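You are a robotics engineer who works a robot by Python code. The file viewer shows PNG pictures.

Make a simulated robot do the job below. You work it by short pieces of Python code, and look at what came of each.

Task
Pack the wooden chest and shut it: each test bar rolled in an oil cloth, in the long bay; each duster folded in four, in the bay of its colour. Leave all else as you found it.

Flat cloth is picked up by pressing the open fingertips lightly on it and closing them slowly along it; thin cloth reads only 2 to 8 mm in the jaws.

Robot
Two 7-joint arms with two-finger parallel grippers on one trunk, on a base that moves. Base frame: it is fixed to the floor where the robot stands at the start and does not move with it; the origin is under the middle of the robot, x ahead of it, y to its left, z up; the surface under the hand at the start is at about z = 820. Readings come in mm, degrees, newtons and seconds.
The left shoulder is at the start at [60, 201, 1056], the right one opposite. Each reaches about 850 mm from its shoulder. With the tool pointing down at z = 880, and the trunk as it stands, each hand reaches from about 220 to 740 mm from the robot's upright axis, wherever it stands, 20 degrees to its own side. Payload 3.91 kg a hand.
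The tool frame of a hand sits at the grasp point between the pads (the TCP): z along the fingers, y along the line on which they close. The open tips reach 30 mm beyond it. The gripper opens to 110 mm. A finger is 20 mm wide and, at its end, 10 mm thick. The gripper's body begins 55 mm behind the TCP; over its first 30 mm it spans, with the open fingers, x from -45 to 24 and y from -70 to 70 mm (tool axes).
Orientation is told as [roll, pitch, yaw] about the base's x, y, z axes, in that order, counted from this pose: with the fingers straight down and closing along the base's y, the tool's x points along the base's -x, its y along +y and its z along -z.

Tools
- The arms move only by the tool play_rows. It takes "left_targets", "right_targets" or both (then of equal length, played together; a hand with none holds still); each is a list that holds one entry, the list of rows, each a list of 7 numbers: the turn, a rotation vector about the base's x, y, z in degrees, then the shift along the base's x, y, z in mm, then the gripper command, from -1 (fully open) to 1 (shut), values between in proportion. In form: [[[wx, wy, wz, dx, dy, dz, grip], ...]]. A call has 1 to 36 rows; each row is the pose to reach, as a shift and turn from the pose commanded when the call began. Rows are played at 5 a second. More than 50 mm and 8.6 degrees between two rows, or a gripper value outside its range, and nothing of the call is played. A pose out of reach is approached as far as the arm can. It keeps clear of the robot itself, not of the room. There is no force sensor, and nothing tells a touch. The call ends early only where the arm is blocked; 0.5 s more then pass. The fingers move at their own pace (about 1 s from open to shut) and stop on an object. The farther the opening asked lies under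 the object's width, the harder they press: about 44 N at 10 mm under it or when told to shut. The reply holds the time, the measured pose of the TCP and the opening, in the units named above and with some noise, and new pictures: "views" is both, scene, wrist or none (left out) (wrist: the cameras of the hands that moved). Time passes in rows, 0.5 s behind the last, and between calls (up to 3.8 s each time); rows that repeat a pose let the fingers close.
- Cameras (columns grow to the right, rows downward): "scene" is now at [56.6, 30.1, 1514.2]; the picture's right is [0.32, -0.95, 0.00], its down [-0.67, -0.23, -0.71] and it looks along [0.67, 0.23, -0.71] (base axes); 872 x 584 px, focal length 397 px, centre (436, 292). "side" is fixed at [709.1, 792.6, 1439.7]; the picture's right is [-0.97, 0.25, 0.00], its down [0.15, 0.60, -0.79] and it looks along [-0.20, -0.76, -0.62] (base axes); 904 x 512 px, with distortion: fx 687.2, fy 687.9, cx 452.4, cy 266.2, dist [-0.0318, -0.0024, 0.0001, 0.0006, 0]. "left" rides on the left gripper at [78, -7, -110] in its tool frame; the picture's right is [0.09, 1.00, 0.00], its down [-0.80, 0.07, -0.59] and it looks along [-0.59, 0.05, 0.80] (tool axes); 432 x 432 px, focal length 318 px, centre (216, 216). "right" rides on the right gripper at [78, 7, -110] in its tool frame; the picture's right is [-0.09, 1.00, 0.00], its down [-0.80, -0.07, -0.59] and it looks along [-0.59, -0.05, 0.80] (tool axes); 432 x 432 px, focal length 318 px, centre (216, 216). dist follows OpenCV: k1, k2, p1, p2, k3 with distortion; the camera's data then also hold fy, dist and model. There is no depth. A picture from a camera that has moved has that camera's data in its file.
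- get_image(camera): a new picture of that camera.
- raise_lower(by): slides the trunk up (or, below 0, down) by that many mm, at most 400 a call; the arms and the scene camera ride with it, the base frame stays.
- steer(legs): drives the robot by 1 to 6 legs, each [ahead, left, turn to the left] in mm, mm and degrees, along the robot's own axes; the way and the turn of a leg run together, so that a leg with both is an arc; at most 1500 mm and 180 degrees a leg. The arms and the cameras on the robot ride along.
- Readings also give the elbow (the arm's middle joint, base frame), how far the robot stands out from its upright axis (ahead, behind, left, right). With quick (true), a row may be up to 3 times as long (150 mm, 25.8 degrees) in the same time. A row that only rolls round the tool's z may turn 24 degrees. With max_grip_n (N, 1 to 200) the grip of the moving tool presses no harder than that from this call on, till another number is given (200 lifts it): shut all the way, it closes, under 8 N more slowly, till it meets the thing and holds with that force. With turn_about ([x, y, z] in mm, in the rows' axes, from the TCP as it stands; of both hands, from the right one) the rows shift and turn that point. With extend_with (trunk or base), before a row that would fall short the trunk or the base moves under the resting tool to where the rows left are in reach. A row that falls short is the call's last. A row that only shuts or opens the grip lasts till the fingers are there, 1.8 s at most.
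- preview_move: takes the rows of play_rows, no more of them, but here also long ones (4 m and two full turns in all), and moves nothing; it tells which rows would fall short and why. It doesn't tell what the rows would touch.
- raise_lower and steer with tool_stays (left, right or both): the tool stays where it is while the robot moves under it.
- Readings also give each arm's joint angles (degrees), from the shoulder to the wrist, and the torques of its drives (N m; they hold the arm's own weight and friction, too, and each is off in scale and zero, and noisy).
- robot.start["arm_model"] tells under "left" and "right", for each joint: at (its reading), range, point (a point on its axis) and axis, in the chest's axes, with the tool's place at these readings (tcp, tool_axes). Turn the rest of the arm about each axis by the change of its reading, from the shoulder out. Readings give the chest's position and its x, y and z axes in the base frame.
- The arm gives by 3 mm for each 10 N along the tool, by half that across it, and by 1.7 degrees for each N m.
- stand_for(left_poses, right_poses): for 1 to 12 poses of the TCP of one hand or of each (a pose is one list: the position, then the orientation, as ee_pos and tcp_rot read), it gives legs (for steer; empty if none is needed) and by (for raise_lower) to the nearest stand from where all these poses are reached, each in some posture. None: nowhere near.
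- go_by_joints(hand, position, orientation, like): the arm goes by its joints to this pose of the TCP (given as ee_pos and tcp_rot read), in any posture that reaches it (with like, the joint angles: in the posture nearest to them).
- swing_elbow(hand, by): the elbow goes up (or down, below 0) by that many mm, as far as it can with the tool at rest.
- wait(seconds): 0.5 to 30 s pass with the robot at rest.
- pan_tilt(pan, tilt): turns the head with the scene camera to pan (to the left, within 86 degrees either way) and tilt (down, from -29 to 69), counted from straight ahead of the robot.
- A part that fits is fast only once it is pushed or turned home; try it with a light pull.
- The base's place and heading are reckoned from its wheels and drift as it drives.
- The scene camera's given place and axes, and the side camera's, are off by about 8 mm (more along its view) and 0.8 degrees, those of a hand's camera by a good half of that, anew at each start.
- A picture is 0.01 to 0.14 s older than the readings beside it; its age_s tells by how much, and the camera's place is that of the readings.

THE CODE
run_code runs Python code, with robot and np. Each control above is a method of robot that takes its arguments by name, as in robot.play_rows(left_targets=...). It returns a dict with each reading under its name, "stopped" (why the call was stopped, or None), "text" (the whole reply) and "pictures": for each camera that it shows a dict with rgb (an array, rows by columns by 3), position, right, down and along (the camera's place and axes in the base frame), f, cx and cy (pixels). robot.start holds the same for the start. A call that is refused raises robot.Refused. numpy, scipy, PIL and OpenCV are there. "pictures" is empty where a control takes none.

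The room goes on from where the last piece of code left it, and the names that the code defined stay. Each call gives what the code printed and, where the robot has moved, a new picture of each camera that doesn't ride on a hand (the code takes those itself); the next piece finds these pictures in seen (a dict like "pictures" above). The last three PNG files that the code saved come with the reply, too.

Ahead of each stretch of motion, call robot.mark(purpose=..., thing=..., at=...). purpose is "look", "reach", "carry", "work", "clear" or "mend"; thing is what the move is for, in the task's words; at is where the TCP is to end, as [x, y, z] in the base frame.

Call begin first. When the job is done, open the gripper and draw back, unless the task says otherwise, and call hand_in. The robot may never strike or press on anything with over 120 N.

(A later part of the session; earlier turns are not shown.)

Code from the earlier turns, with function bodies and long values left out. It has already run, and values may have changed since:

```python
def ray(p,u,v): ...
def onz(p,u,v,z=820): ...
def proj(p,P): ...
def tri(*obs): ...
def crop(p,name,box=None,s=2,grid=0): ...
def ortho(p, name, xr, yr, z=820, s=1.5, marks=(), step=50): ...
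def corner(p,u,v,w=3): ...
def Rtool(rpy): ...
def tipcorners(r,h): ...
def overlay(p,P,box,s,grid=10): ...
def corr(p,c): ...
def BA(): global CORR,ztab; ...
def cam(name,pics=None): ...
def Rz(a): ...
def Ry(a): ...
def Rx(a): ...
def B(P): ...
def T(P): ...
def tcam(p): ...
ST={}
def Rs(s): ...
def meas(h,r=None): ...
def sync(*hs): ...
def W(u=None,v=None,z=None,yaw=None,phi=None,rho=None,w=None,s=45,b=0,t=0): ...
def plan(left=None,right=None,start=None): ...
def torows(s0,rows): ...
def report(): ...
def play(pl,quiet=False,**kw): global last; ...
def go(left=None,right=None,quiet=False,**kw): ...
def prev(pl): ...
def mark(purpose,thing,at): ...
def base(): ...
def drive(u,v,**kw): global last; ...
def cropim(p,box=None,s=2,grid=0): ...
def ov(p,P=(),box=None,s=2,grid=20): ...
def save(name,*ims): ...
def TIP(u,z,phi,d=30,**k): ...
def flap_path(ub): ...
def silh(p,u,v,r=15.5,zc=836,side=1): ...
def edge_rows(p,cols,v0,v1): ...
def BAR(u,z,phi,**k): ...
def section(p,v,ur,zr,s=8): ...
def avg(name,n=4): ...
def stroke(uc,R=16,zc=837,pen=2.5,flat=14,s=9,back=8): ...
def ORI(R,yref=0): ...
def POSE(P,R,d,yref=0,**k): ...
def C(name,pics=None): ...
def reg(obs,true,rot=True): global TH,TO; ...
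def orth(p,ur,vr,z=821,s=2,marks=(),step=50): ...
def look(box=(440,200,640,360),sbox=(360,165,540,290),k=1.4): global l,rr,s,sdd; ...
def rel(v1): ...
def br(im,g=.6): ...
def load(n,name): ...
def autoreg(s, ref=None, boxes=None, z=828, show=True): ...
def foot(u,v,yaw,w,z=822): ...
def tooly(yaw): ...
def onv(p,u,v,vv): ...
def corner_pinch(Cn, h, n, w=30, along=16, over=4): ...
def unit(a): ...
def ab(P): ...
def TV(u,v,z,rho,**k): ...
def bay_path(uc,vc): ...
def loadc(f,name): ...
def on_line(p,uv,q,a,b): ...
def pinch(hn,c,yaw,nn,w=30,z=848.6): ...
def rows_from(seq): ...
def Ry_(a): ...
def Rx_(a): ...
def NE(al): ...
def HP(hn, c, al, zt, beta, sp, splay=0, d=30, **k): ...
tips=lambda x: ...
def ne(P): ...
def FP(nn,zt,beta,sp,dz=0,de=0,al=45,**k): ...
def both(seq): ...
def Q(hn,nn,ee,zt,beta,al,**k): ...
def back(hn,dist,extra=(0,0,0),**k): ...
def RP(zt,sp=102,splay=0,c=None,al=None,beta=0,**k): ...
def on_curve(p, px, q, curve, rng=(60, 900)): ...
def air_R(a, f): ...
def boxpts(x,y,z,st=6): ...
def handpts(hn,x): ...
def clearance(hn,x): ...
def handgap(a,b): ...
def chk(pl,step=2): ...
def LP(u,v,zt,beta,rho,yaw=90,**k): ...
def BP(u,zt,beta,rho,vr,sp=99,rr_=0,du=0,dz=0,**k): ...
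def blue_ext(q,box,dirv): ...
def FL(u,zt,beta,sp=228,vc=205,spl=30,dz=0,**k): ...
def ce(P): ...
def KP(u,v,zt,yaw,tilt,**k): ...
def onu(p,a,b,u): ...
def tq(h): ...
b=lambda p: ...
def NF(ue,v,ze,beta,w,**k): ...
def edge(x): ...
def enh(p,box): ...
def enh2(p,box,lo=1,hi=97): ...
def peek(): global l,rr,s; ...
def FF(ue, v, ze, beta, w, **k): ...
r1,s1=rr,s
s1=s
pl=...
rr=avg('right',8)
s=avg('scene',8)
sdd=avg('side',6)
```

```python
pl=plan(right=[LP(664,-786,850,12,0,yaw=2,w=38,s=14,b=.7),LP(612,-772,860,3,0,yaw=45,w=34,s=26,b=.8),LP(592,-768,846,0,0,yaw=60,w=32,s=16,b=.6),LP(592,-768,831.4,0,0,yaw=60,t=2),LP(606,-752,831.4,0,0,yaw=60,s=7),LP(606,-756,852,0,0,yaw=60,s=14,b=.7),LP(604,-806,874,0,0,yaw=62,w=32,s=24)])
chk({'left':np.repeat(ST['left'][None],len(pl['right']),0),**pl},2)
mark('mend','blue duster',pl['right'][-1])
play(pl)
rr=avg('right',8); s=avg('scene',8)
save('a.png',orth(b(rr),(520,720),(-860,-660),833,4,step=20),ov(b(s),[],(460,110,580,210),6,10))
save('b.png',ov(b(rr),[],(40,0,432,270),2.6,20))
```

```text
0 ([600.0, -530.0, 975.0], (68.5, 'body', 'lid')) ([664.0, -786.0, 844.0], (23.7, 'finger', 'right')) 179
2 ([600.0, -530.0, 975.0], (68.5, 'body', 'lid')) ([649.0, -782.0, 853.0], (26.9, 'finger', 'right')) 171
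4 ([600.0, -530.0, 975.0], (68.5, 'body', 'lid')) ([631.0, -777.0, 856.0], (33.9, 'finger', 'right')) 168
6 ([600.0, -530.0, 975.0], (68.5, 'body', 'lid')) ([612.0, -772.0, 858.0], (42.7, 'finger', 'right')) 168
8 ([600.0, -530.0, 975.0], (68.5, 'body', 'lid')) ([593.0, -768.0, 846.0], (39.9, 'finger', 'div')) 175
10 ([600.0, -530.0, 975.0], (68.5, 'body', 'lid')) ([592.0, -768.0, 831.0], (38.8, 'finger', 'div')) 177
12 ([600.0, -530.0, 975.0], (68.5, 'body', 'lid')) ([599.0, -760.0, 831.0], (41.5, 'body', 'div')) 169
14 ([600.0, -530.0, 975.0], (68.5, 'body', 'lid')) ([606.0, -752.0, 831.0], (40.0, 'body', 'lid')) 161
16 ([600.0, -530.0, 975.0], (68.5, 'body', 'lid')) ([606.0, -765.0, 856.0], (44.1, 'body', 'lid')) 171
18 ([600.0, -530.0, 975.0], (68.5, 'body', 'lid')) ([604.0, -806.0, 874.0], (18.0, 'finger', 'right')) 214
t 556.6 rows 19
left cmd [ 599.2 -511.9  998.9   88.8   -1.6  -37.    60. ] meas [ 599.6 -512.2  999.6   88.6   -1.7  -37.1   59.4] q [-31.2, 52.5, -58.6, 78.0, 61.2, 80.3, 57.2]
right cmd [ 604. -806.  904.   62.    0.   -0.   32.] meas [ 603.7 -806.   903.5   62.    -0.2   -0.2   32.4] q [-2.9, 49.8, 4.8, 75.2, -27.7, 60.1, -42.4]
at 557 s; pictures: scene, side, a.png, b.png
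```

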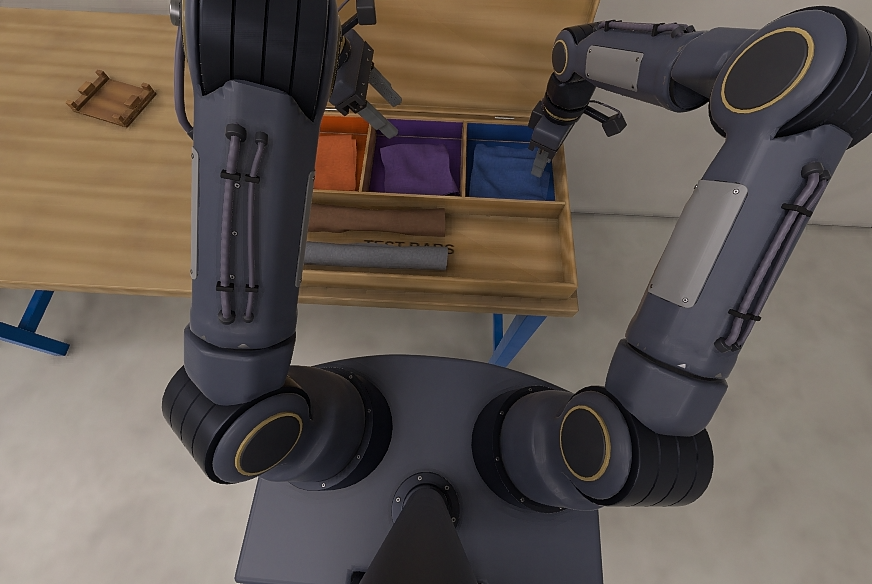

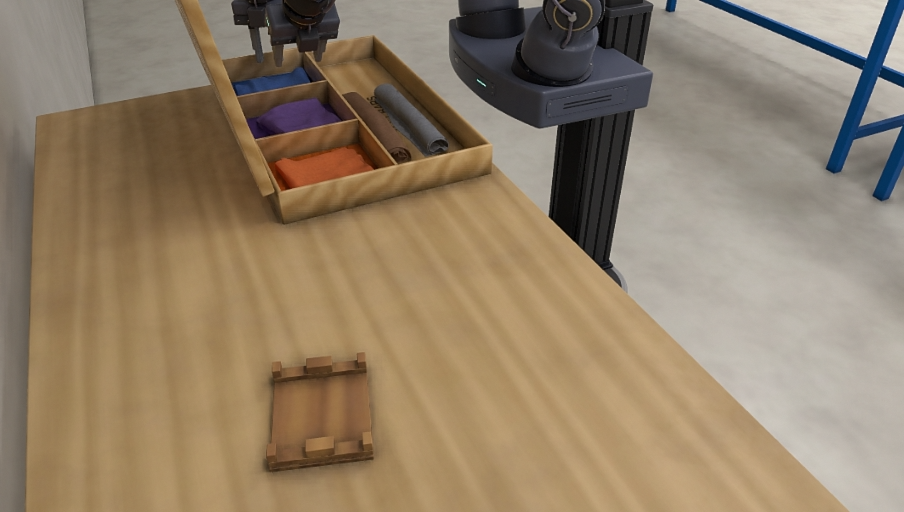

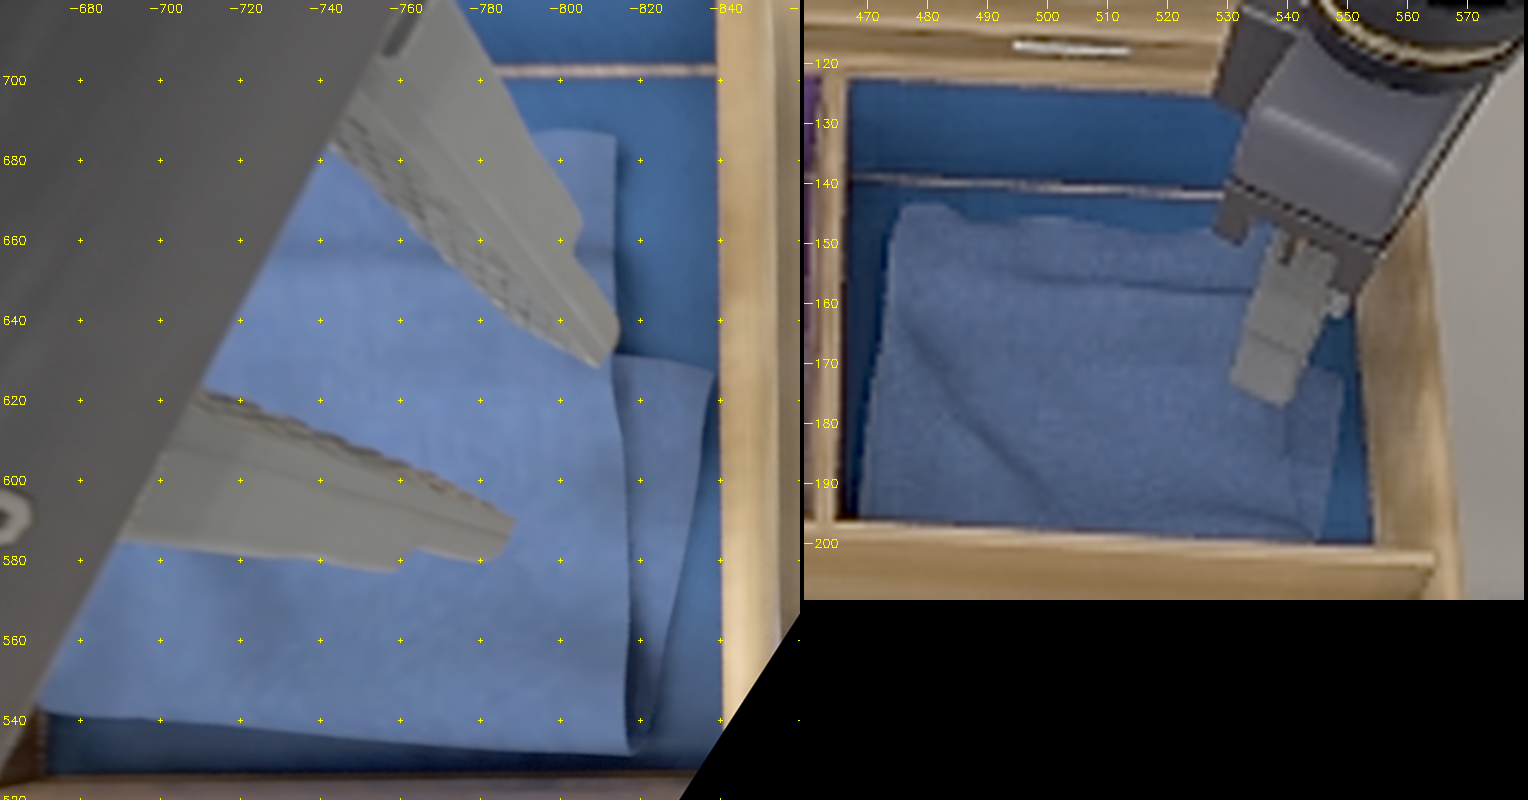

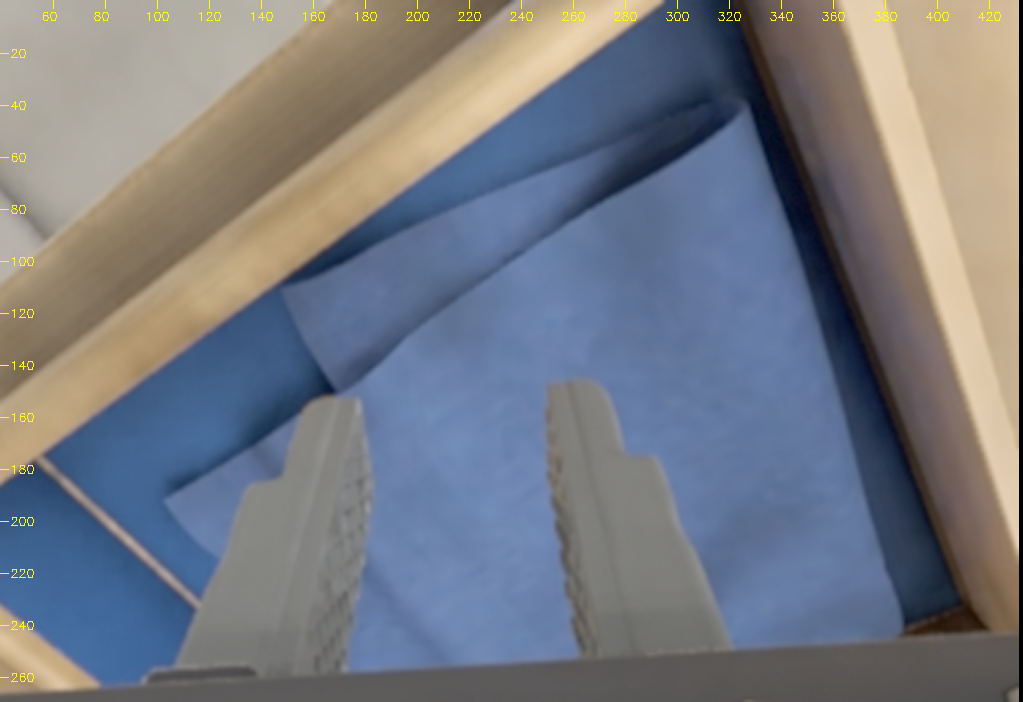

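```python
def TWO(Pf,Pn,lean=6,dz=0,**k):
    Pf=np.array(Pf,float);Pn=np.array(Pn,float); d=Pn-Pf; y=unit(d)
    z=np.array([0,0,-1.]); z=unit(z-y*(z@y)); x=np.cross(y,z)
    a=np.radians(lean); z2=z*np.cos(a)+x*np.sin(a); x2=np.cross(y,z2)
    return POSE((Pf+Pn)/2+[0,0,dz],np.stack([x2,y,z2],1),30,60,w=np.linalg.norm(d)-10,**k)
Pf0,Pn0=np.array([618,-829,828.9]),np.array([582,-800,832.3]); Pf1,Pn1=np.array([646,-828,828.9]),np.array([554,-800,832.3])
ws=[TWO(Pf0,Pn0,dz=14,s=14,b=.6),TWO(Pf0,Pn0,t=2),W(t=1)]
pl=plan(right=ws); print(pl['right'][-1], Rs(pl['right'][-1]).round(2))
ws2=[TWO(Pf0+(Pf1-Pf0)*f,Pn0+(Pn1-Pn0)*f,t=1) for f in np.linspace(0,1,9)[1:]]
pl2=plan(right=ws2,start={'right':pl['right'][-1]})
for p_ in(pl,pl2): chk({'left':np.repeat(ST['left'][None],len(p_['right']),0),**p_},2)
print(pl2['right'].round(1))
```

```text
[ 603.7 -813.4  860.4   51.5    7.    -2.1   36.4] [[-0.6 -0.8 -0.1]
 [-0.8  0.6 -0. ]
 [ 0.1  0.1 -1. ]]
0 ([600.0, -530.0, 975.0], (68.5, 'body', 'lid')) ([602.0, -809.0, 863.0], (13.0, 'finger', 'right')) 212
2 ([600.0, -530.0, 975.0], (68.5, 'body', 'lid')) ([600.0, -814.0, 843.0], (1.6, 'finger', 'right')) 210
4 ([600.0, -530.0, 975.0], (68.5, 'body', 'lid')) ([600.0, -814.0, 831.0], (1.4, 'finger', 'right')) 212
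5 ([600.0, -530.0, 975.0], (68.5, 'body', 'lid')) ([600.0, -814.0, 831.0], (1.4, 'finger', 'right')) 212
0 ([600.0, -530.0, 975.0], (68.5, 'body', 'lid')) ([600.0, -814.0, 831.0], (2.1, 'finger', 'right')) 213
2 ([600.0, -530.0, 975.0], (68.5, 'body', 'lid')) ([600.0, -814.0, 831.0], (3.4, 'finger', 'right')) 211
4 ([600.0, -530.0, 975.0], (68.5, 'body', 'lid')) ([600.0, -814.0, 831.0], (4.4, 'finger', 'right')) 208
6 ([600.0, -530.0, 975.0], (68.5, 'body', 'lid')) ([600.0, -814.0, 831.0], (5.2, 'finger', 'right')) 206
7 ([600.0, -530.0, 975.0], (68.5, 'body', 'lid')) ([600.0, -814.0, 831.0], (5.6, 'finger', 'right')) 205
[[ 603.4 -812.9  860.4   56.5    6.5   -2.9   41.9]
 [ 603.1 -812.5  860.4   60.5    5.9   -3.5   47.8]
 [ 602.8 -812.2  860.4   63.7    5.4   -4.    53.9]
 [ 602.6 -812.   860.4   66.3    5.    -4.4   60.1]
 [ 602.4 -811.8  860.4   68.5    4.6   -4.6   66.5]
 [ 602.2 -811.6  860.4   70.4    4.2   -4.9   73. ]
 [ 602.1 -811.4  860.4   72.     3.9   -5.    79.6]
 [ 601.9 -811.3  860.4   73.3    3.7   -5.2   86.2]]
at 557 s; pictures: none, as the robot has not moved
```

```python
Pf0,Pn0=np.array([618,-829.5,829.4]),np.array([582,-801,832.8]); Pf1,Pn1=np.array([646,-828.5,829.4]),np.array([554,-801,832.8])
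ws=[TWO(Pf0,Pn0,11,dz=16,s=14,b=.6),TWO(Pf0,Pn0,11,t=2),W(t=1)]
pl=plan(right=ws); chk({'left':np.repeat(ST['left'][None],len(pl['right']),0),**pl},2)
mark('reach','blue duster',pl['right'][-1])
play(pl); print(tips(meas('right'))-tips(ST['right']),tq('right'))
rr=avg('right',8); s=avg('scene',8); r1,s1=rr,s
save('a.png',ov(b(rr),[],(40,40,400,270),2.6,20),ov(b(s),[],(460,110,580,210),5,10))
```

```text
0 ([600.0, -530.0, 975.0], (68.5, 'body', 'lid')) ([602.0, -810.0, 863.0], (12.7, 'finger', 'right')) 209
2 ([600.0, -530.0, 975.0], (68.5, 'body', 'lid')) ([600.0, -815.0, 844.0], (2.8, 'finger', 'right')) 203
4 ([600.0, -530.0, 975.0], (68.5, 'body', 'lid')) ([600.0, -815.0, 831.0], (2.7, 'finger', 'right')) 204
5 ([600.0, -530.0, 975.0], (68.5, 'body', 'lid')) ([600.0, -815.0, 831.0], (2.7, 'finger', 'right')) 204
t 557.9 rows 6
left cmd [ 599.2 -511.9  998.9   88.8   -1.6  -37.    60. ] meas [ 599.3 -512.1  999.8   88.6   -1.8  -37.1   59.4] q [-31.2, 52.5, -58.6, 78.1, 61.2, 80.3, 57.2]
right cmd [ 605.3 -812.1  860.5   52.6   10.1   -6.1   36. ] meas [ 604.4 -813.5  862.    52.5   10.2   -6.1   35. ] q [-5.1, 60.2, 0.2, 64.2, -26.8, 71.0, -34.2]
[-1.  -1.4  1.5] [ -6.  -17.    1.4  -4.1  -0.2   0.   -0. ]
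at 558 s; pictures: scene, side, a.png
```

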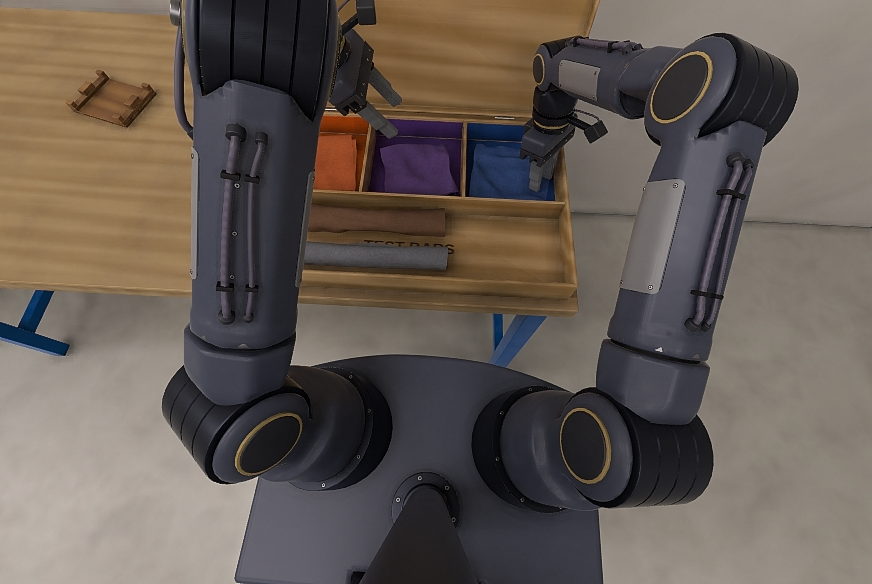

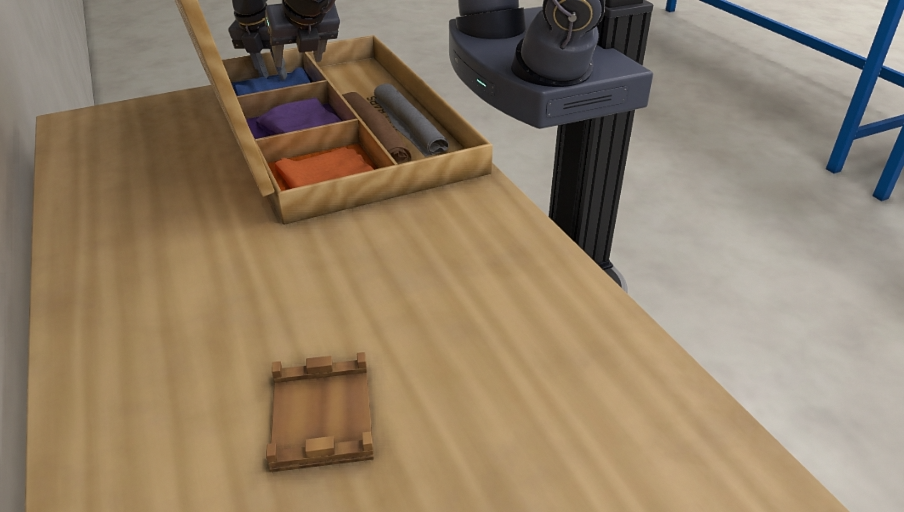

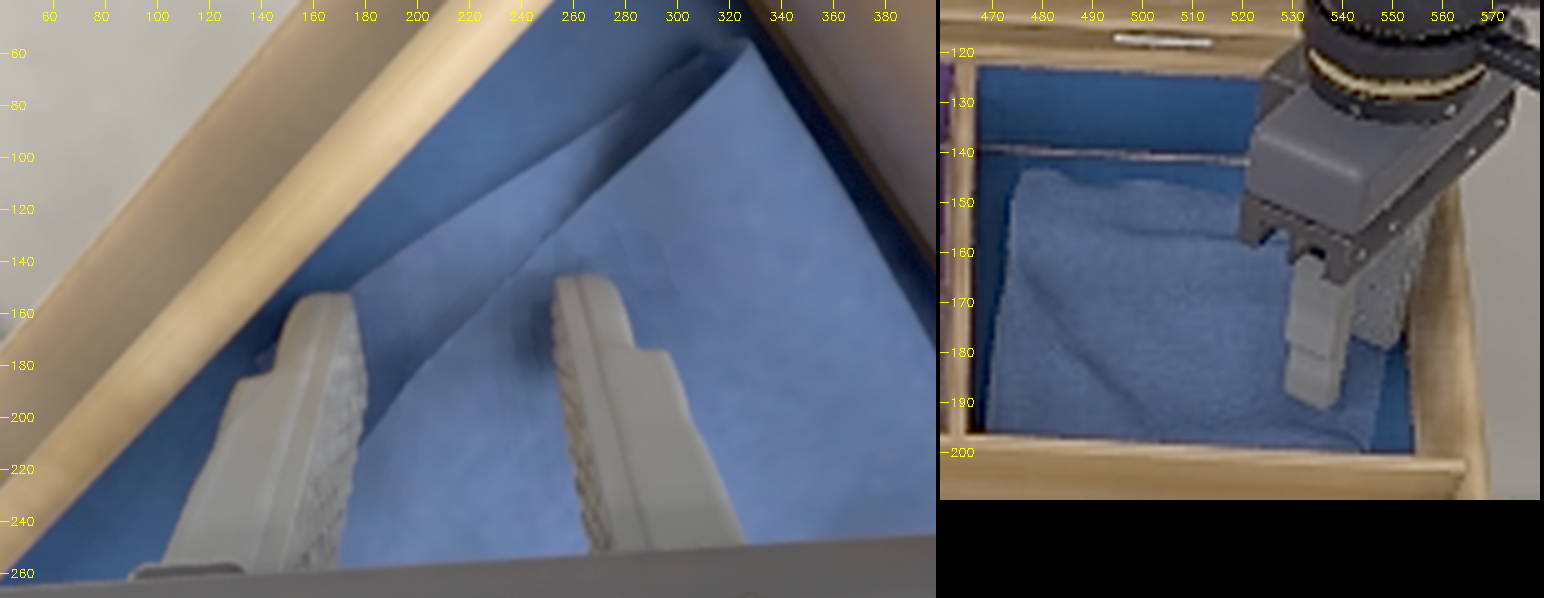

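```python
def belt(fs,dz=-.7):
    pl=plan(right=[TWO(Pf0+(Pf1-Pf0)*f,Pn0+(Pn1-Pn0)*f,11,dz=dz,t=1) for f in fs]); w=pl['right'][:,6].copy(); pl['right'][:-1,6]=(w[:-1]+w[1:])/2
    return pl
pl=belt([.125,.25,.375,.5])
mark('work','blue duster',pl['right'][-1])
play(pl); print(tips(meas('right'))-tips(ST['right']),tq('right'))
rr=avg('right',8); s=avg('scene',8)
save('a.png',ov(b(rr),[],(40,40,400,270),2.6,20),ov(b(s),[],(460,110,580,210),5,10))
save('b.png',orth(b(r1),(520,700),(-860,-700),833,4,step=20),orth(b(rr),(520,700),(-860,-700),833,4,step=20))
```

```text
t 559.1 rows 4
left cmd [ 599.2 -511.9  998.9   88.8   -1.6  -37.    60. ] meas [ 599.5 -512.2  999.5   88.6   -1.7  -37.1   59.4] q [-31.2, 52.6, -58.6, 78.0, 61.2, 80.3, 57.2]
right cmd [ 603.6 -810.3  859.8   67.2    6.9   -9.    59.9] meas [ 604.  -810.9  860.6   67.     6.7   -9.    59.8] q [-5.8, 58.8, 1.3, 68.2, -31.8, 67.3, -43.9]
[ 0.5 -0.5  0.8] [ -6.3 -14.8   2.2  -4.3  -0.1   0.2  -0.1]
at 559 s; pictures: scene, side, a.png, b.png
```

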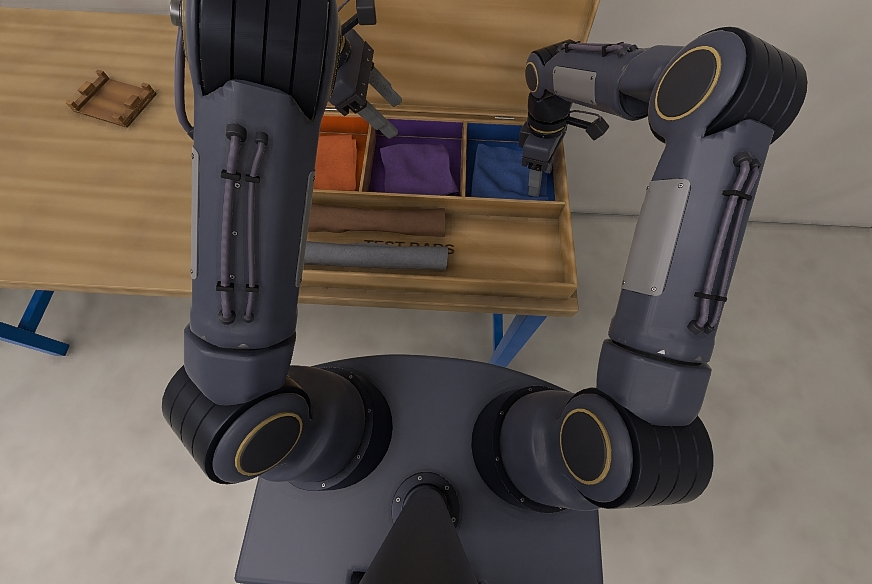

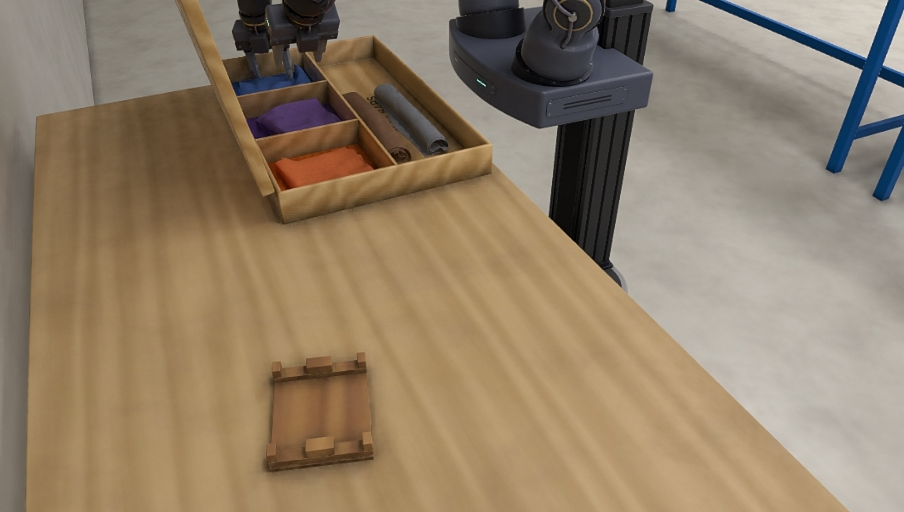

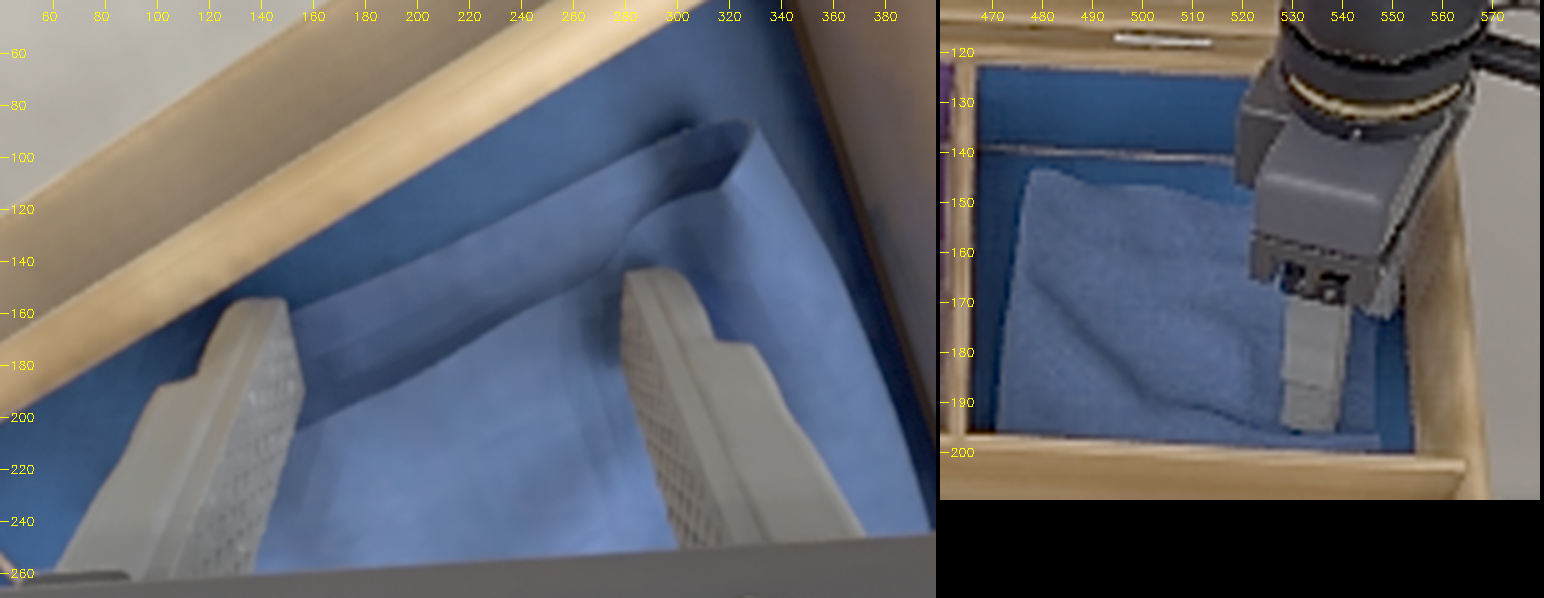

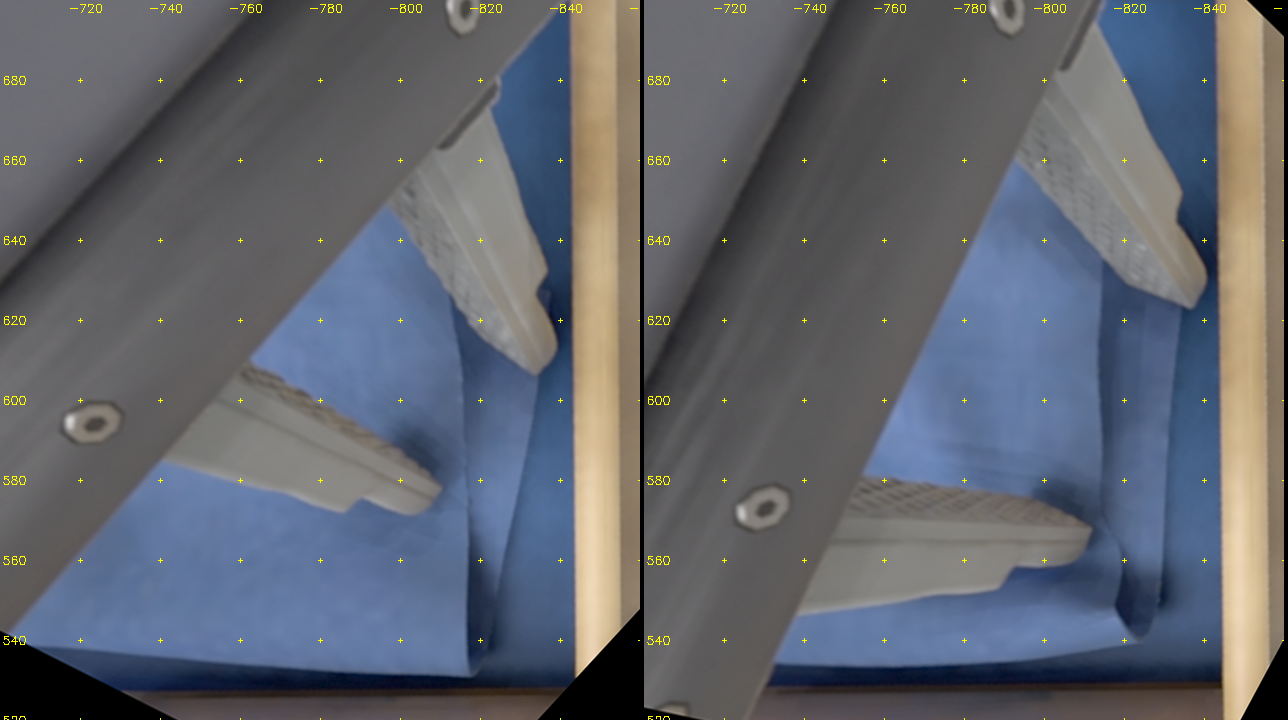

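```python
pl=belt([.625,.75,.875,1.0],dz=-1.2)
mark('work','blue duster',pl['right'][-1])
play(pl,quiet=True); print(tips(meas('right'))-tips(ST['right']))
r1=avg('right',4)
pl=plan(right=[TWO(Pf1,Pn1,11,dz=22,s=14,b=.6),LP(612,-786,915,4,0,yaw=70,w=86,s=26)])
chk({'left':np.repeat(ST['left'][None],len(pl['right']),0),**pl},2)
mark('clear','blue duster',pl['right'][-1])
play(pl)
rr=avg('right',8); s=avg('scene',8)
save('a.png',ov(b(r1),[],(40,40,400,270),2,20),ov(b(rr),[],(40,0,400,270),2,20))
save('b.png',orth(b(rr),(520,720),(-860,-660),835,4,step=20),ov(b(s),[],(460,110,580,210),6,10))
```

```text
[0.9 0.  1.9]
0 ([600.0, -530.0, 975.0], (68.5, 'body', 'lid')) ([600.0, -815.0, 842.0], (5.6, 'finger', 'right')) 183
2 ([600.0, -530.0, 975.0], (68.5, 'body', 'lid')) ([604.0, -805.0, 874.0], (14.7, 'finger', 'right')) 188
4 ([600.0, -530.0, 975.0], (68.5, 'body', 'lid')) ([612.0, -786.0, 915.0], (52.8, 'body', 'lid')) 200
t 561.7 rows 5
left cmd [ 599.2 -511.9  998.9   88.8   -1.6  -37.    60. ] meas [ 599.7 -512.1  999.6   88.6   -1.7  -37.2   59.4] q [-31.2, 52.6, -58.6, 78.0, 61.2, 80.3, 57.2]
right cmd [ 609.9 -786.   944.9   70.    -4.    -0.    86. ] meas [ 611.2 -786.1  945.5   69.9   -4.1    0.2   86.1] q [-5.5, 46.3, 6.5, 75.1, -28.9, 61.1, -47.5]
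at 562 s; pictures: scene, side, a.png, b.png
```

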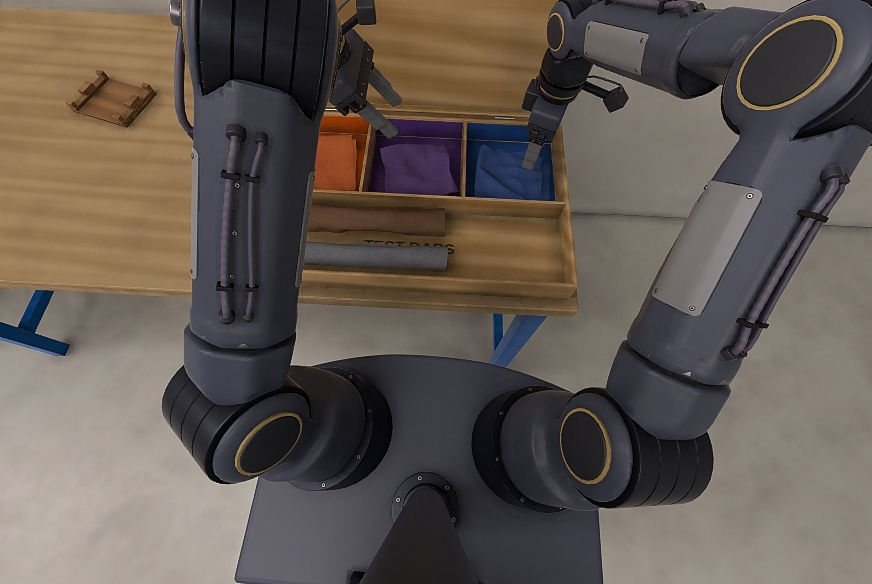

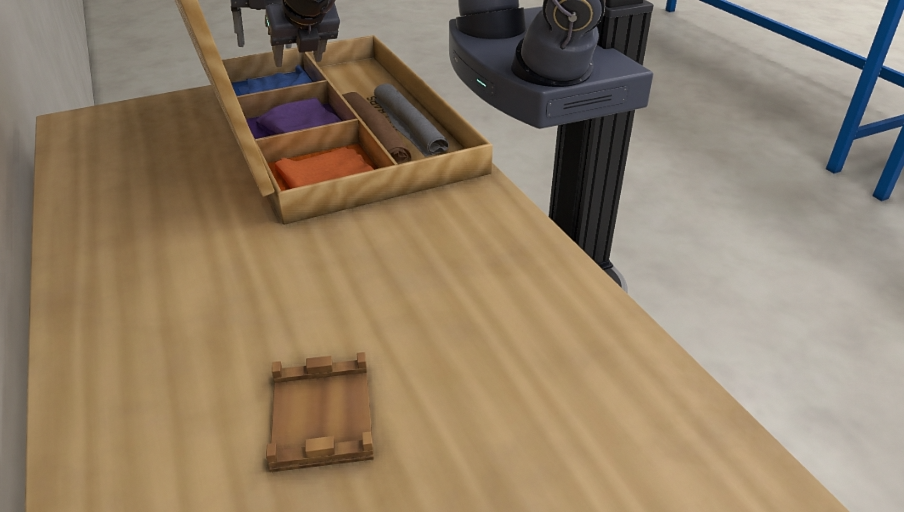

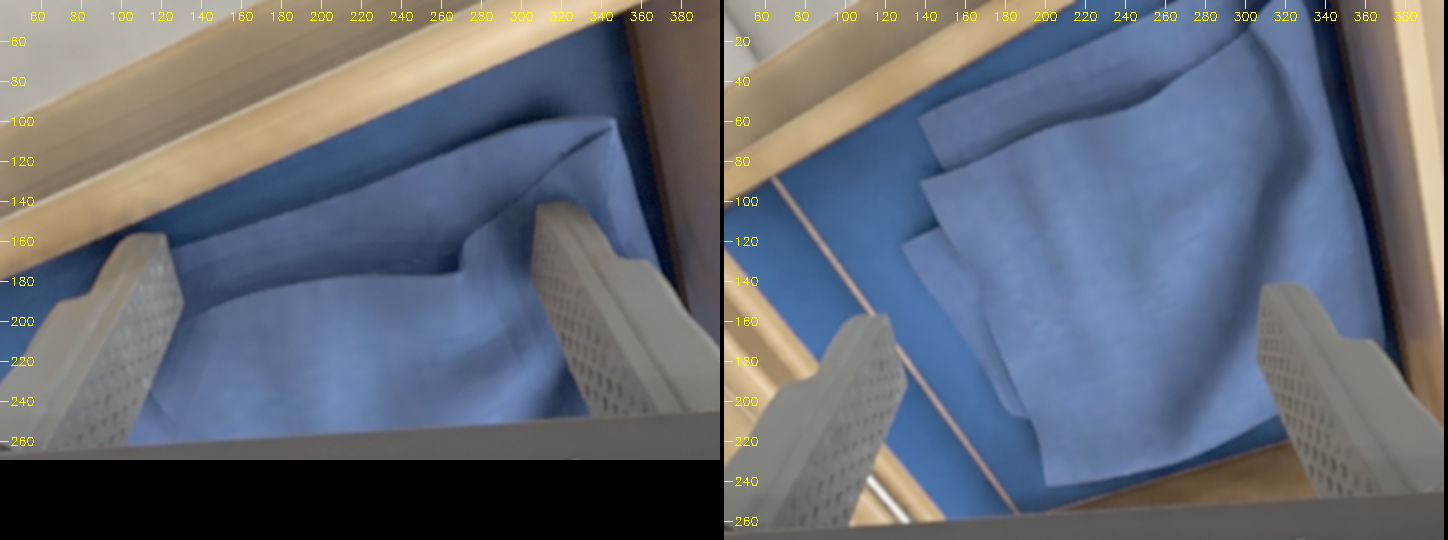

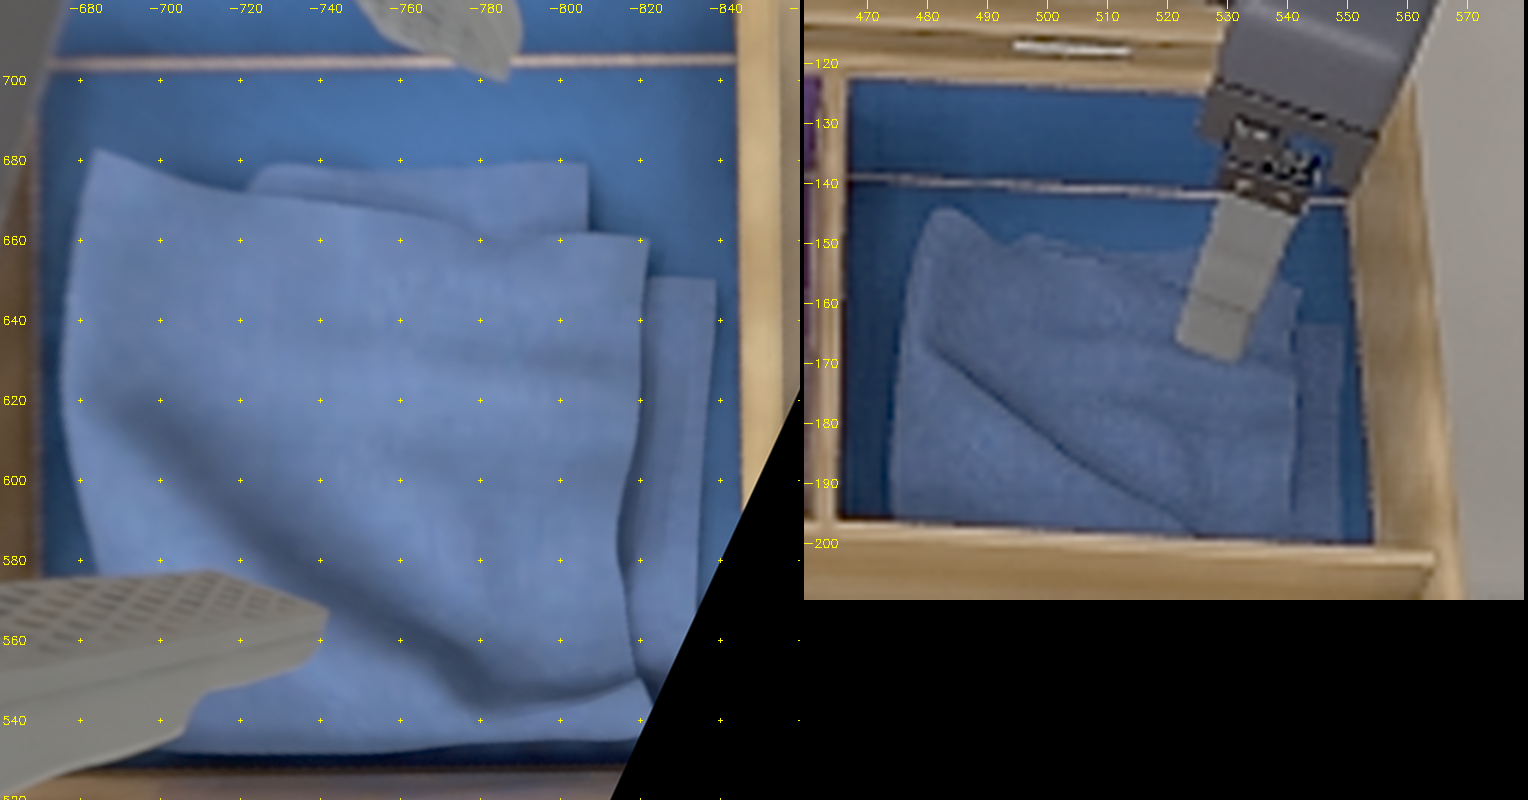

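```python
pr=plan(right=[NF(664,-782,860,22,0,s=22,b=.7),NF(666.5,-782,826.3,24,0,s=14),NF(663,-805,826.3,24,0,s=8),NF(663,-803,848,22,0,s=12,b=.6),LP(615,-786,925,6,0,w=60,s=28)])['right']
pr[:5,6]=[50,20,0,0,0]
pleft=plan(left=[LP(592,-478,915,0,-58,w=104,s=22)])['left']
pleft=np.vstack([pleft,np.repeat(pleft[-1:],len(pr)-len(pleft),0)])
pl={'left':pleft,'right':pr}; chk(pl,2); prev(pl)
```

```text
0 ([598.0, -520.0, 963.0], (66.9, 'body', 'lid')) ([630.0, -785.0, 900.0], (42.2, 'body', 'lid')) 210
2 ([595.0, -499.0, 939.0], (59.2, 'finger', 'div')) ([665.0, -783.0, 872.0], (24.3, 'body', 'lid')) 232
4 ([592.0, -478.0, 915.0], (31.5, 'finger', 'd1')) ([676.0, -782.0, 844.0], (14.6, 'finger', 'back')) 254
6 ([592.0, -478.0, 915.0], (31.5, 'finger', 'd1')) ([676.0, -790.0, 831.0], (14.9, 'finger', 'back')) 260
8 ([592.0, -478.0, 915.0], (31.5, 'finger', 'd1')) ([673.0, -805.0, 831.0], (16.7, 'body', 'right')) 275
10 ([592.0, -478.0, 915.0], (31.5, 'finger', 'd1')) ([672.0, -803.0, 852.0], (18.4, 'finger', 'back')) 275
12 ([592.0, -478.0, 915.0], (31.5, 'finger', 'd1')) ([645.0, -795.0, 887.0], (36.5, 'finger', 'back')) 271
14 ([592.0, -478.0, 915.0], (31.5, 'finger', 'd1')) ([615.0, -786.0, 925.0], (58.8, 'body', 'lid')) 273
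every row is in reach
at 562 s; pictures: scene, side
```

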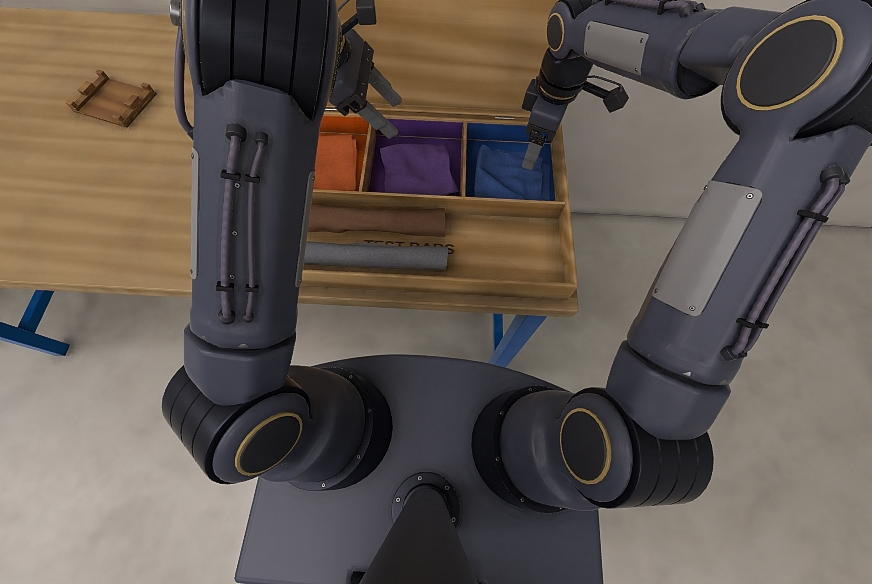

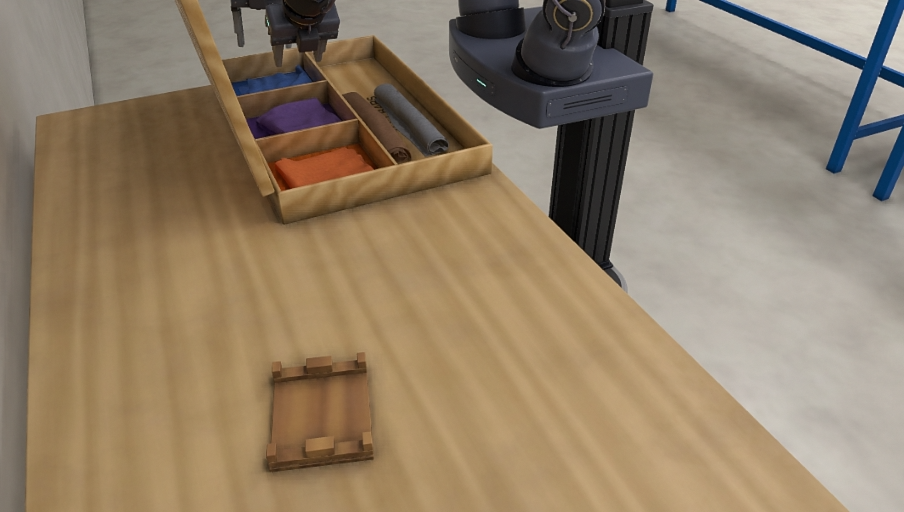

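```python
pr=plan(right=[NF(660,-782,864,22,0,s=14,b=.7),NF(666.5,-782,826.3,24,0,s=14),NF(663,-805,826.3,24,0,s=8),NF(663,-803,848,22,0,s=12,b=.6),LP(615,-786,925,6,0,w=60,s=28)])['right']
pr[:6,6]=[45,10,0,0,0,0]
pleft=plan(left=[LP(592,-452,912,0,-58,w=104,s=18)])['left']
pleft=np.vstack([pleft,np.repeat(pleft[-1:],len(pr)-len(pleft),0)])
pl={'left':pleft,'right':pr}; chk(pl,4)
mark('work','blue duster',pr[10])
play(pl)
rr=avg('right',8); s=avg('scene',8); l=avg('left',12)
save('b.png',orth(b(rr),(520,720),(-860,-660),835,4,step=20),ov(b(s),[],(460,110,580,210),6,10))
save('a.png',ov(b(l),[],(90,20,340,260),4,20))
```

```text
0 ([599.0, -519.0, 966.0], (67.3, 'body', 'lid')) ([623.0, -785.0, 906.0], (46.3, 'body', 'lid')) 211
4 ([594.0, -475.0, 930.0], (45.9, 'finger', 'd1')) ([667.0, -782.0, 869.0], (23.0, 'finger', 'back')) 257
8 ([592.0, -452.0, 912.0], (29.8, 'finger', 'div')) ([676.0, -790.0, 831.0], (14.9, 'finger', 'back')) 286
12 ([592.0, -452.0, 912.0], (29.8, 'finger', 'div')) ([672.0, -803.0, 852.0], (18.4, 'finger', 'back')) 301
16 ([592.0, -452.0, 912.0], (29.8, 'finger', 'div')) ([615.0, -786.0, 925.0], (58.8, 'body', 'lid')) 298
t 566.0 rows 17
left cmd [ 592.  -426.6  927.9   90.     0.   -58.   104. ] meas [ 592.9 -429.   926.    90.    -0.3  -58.4  103.7] q [-5.2, 58.8, -47.5, 74.2, 70.6, 93.5, 40.0]
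right cmd [ 611.9 -786.   954.8   90.    -6.    -0.    60. ] meas [ 610.3 -786.2  954.9   90.2   -6.3    0.3   59.5] q [-3.2, 44.6, 11.0, 76.8, -32.9, 60.6, -65.0]
at 566 s; pictures: scene, side, b.png, a.png
```

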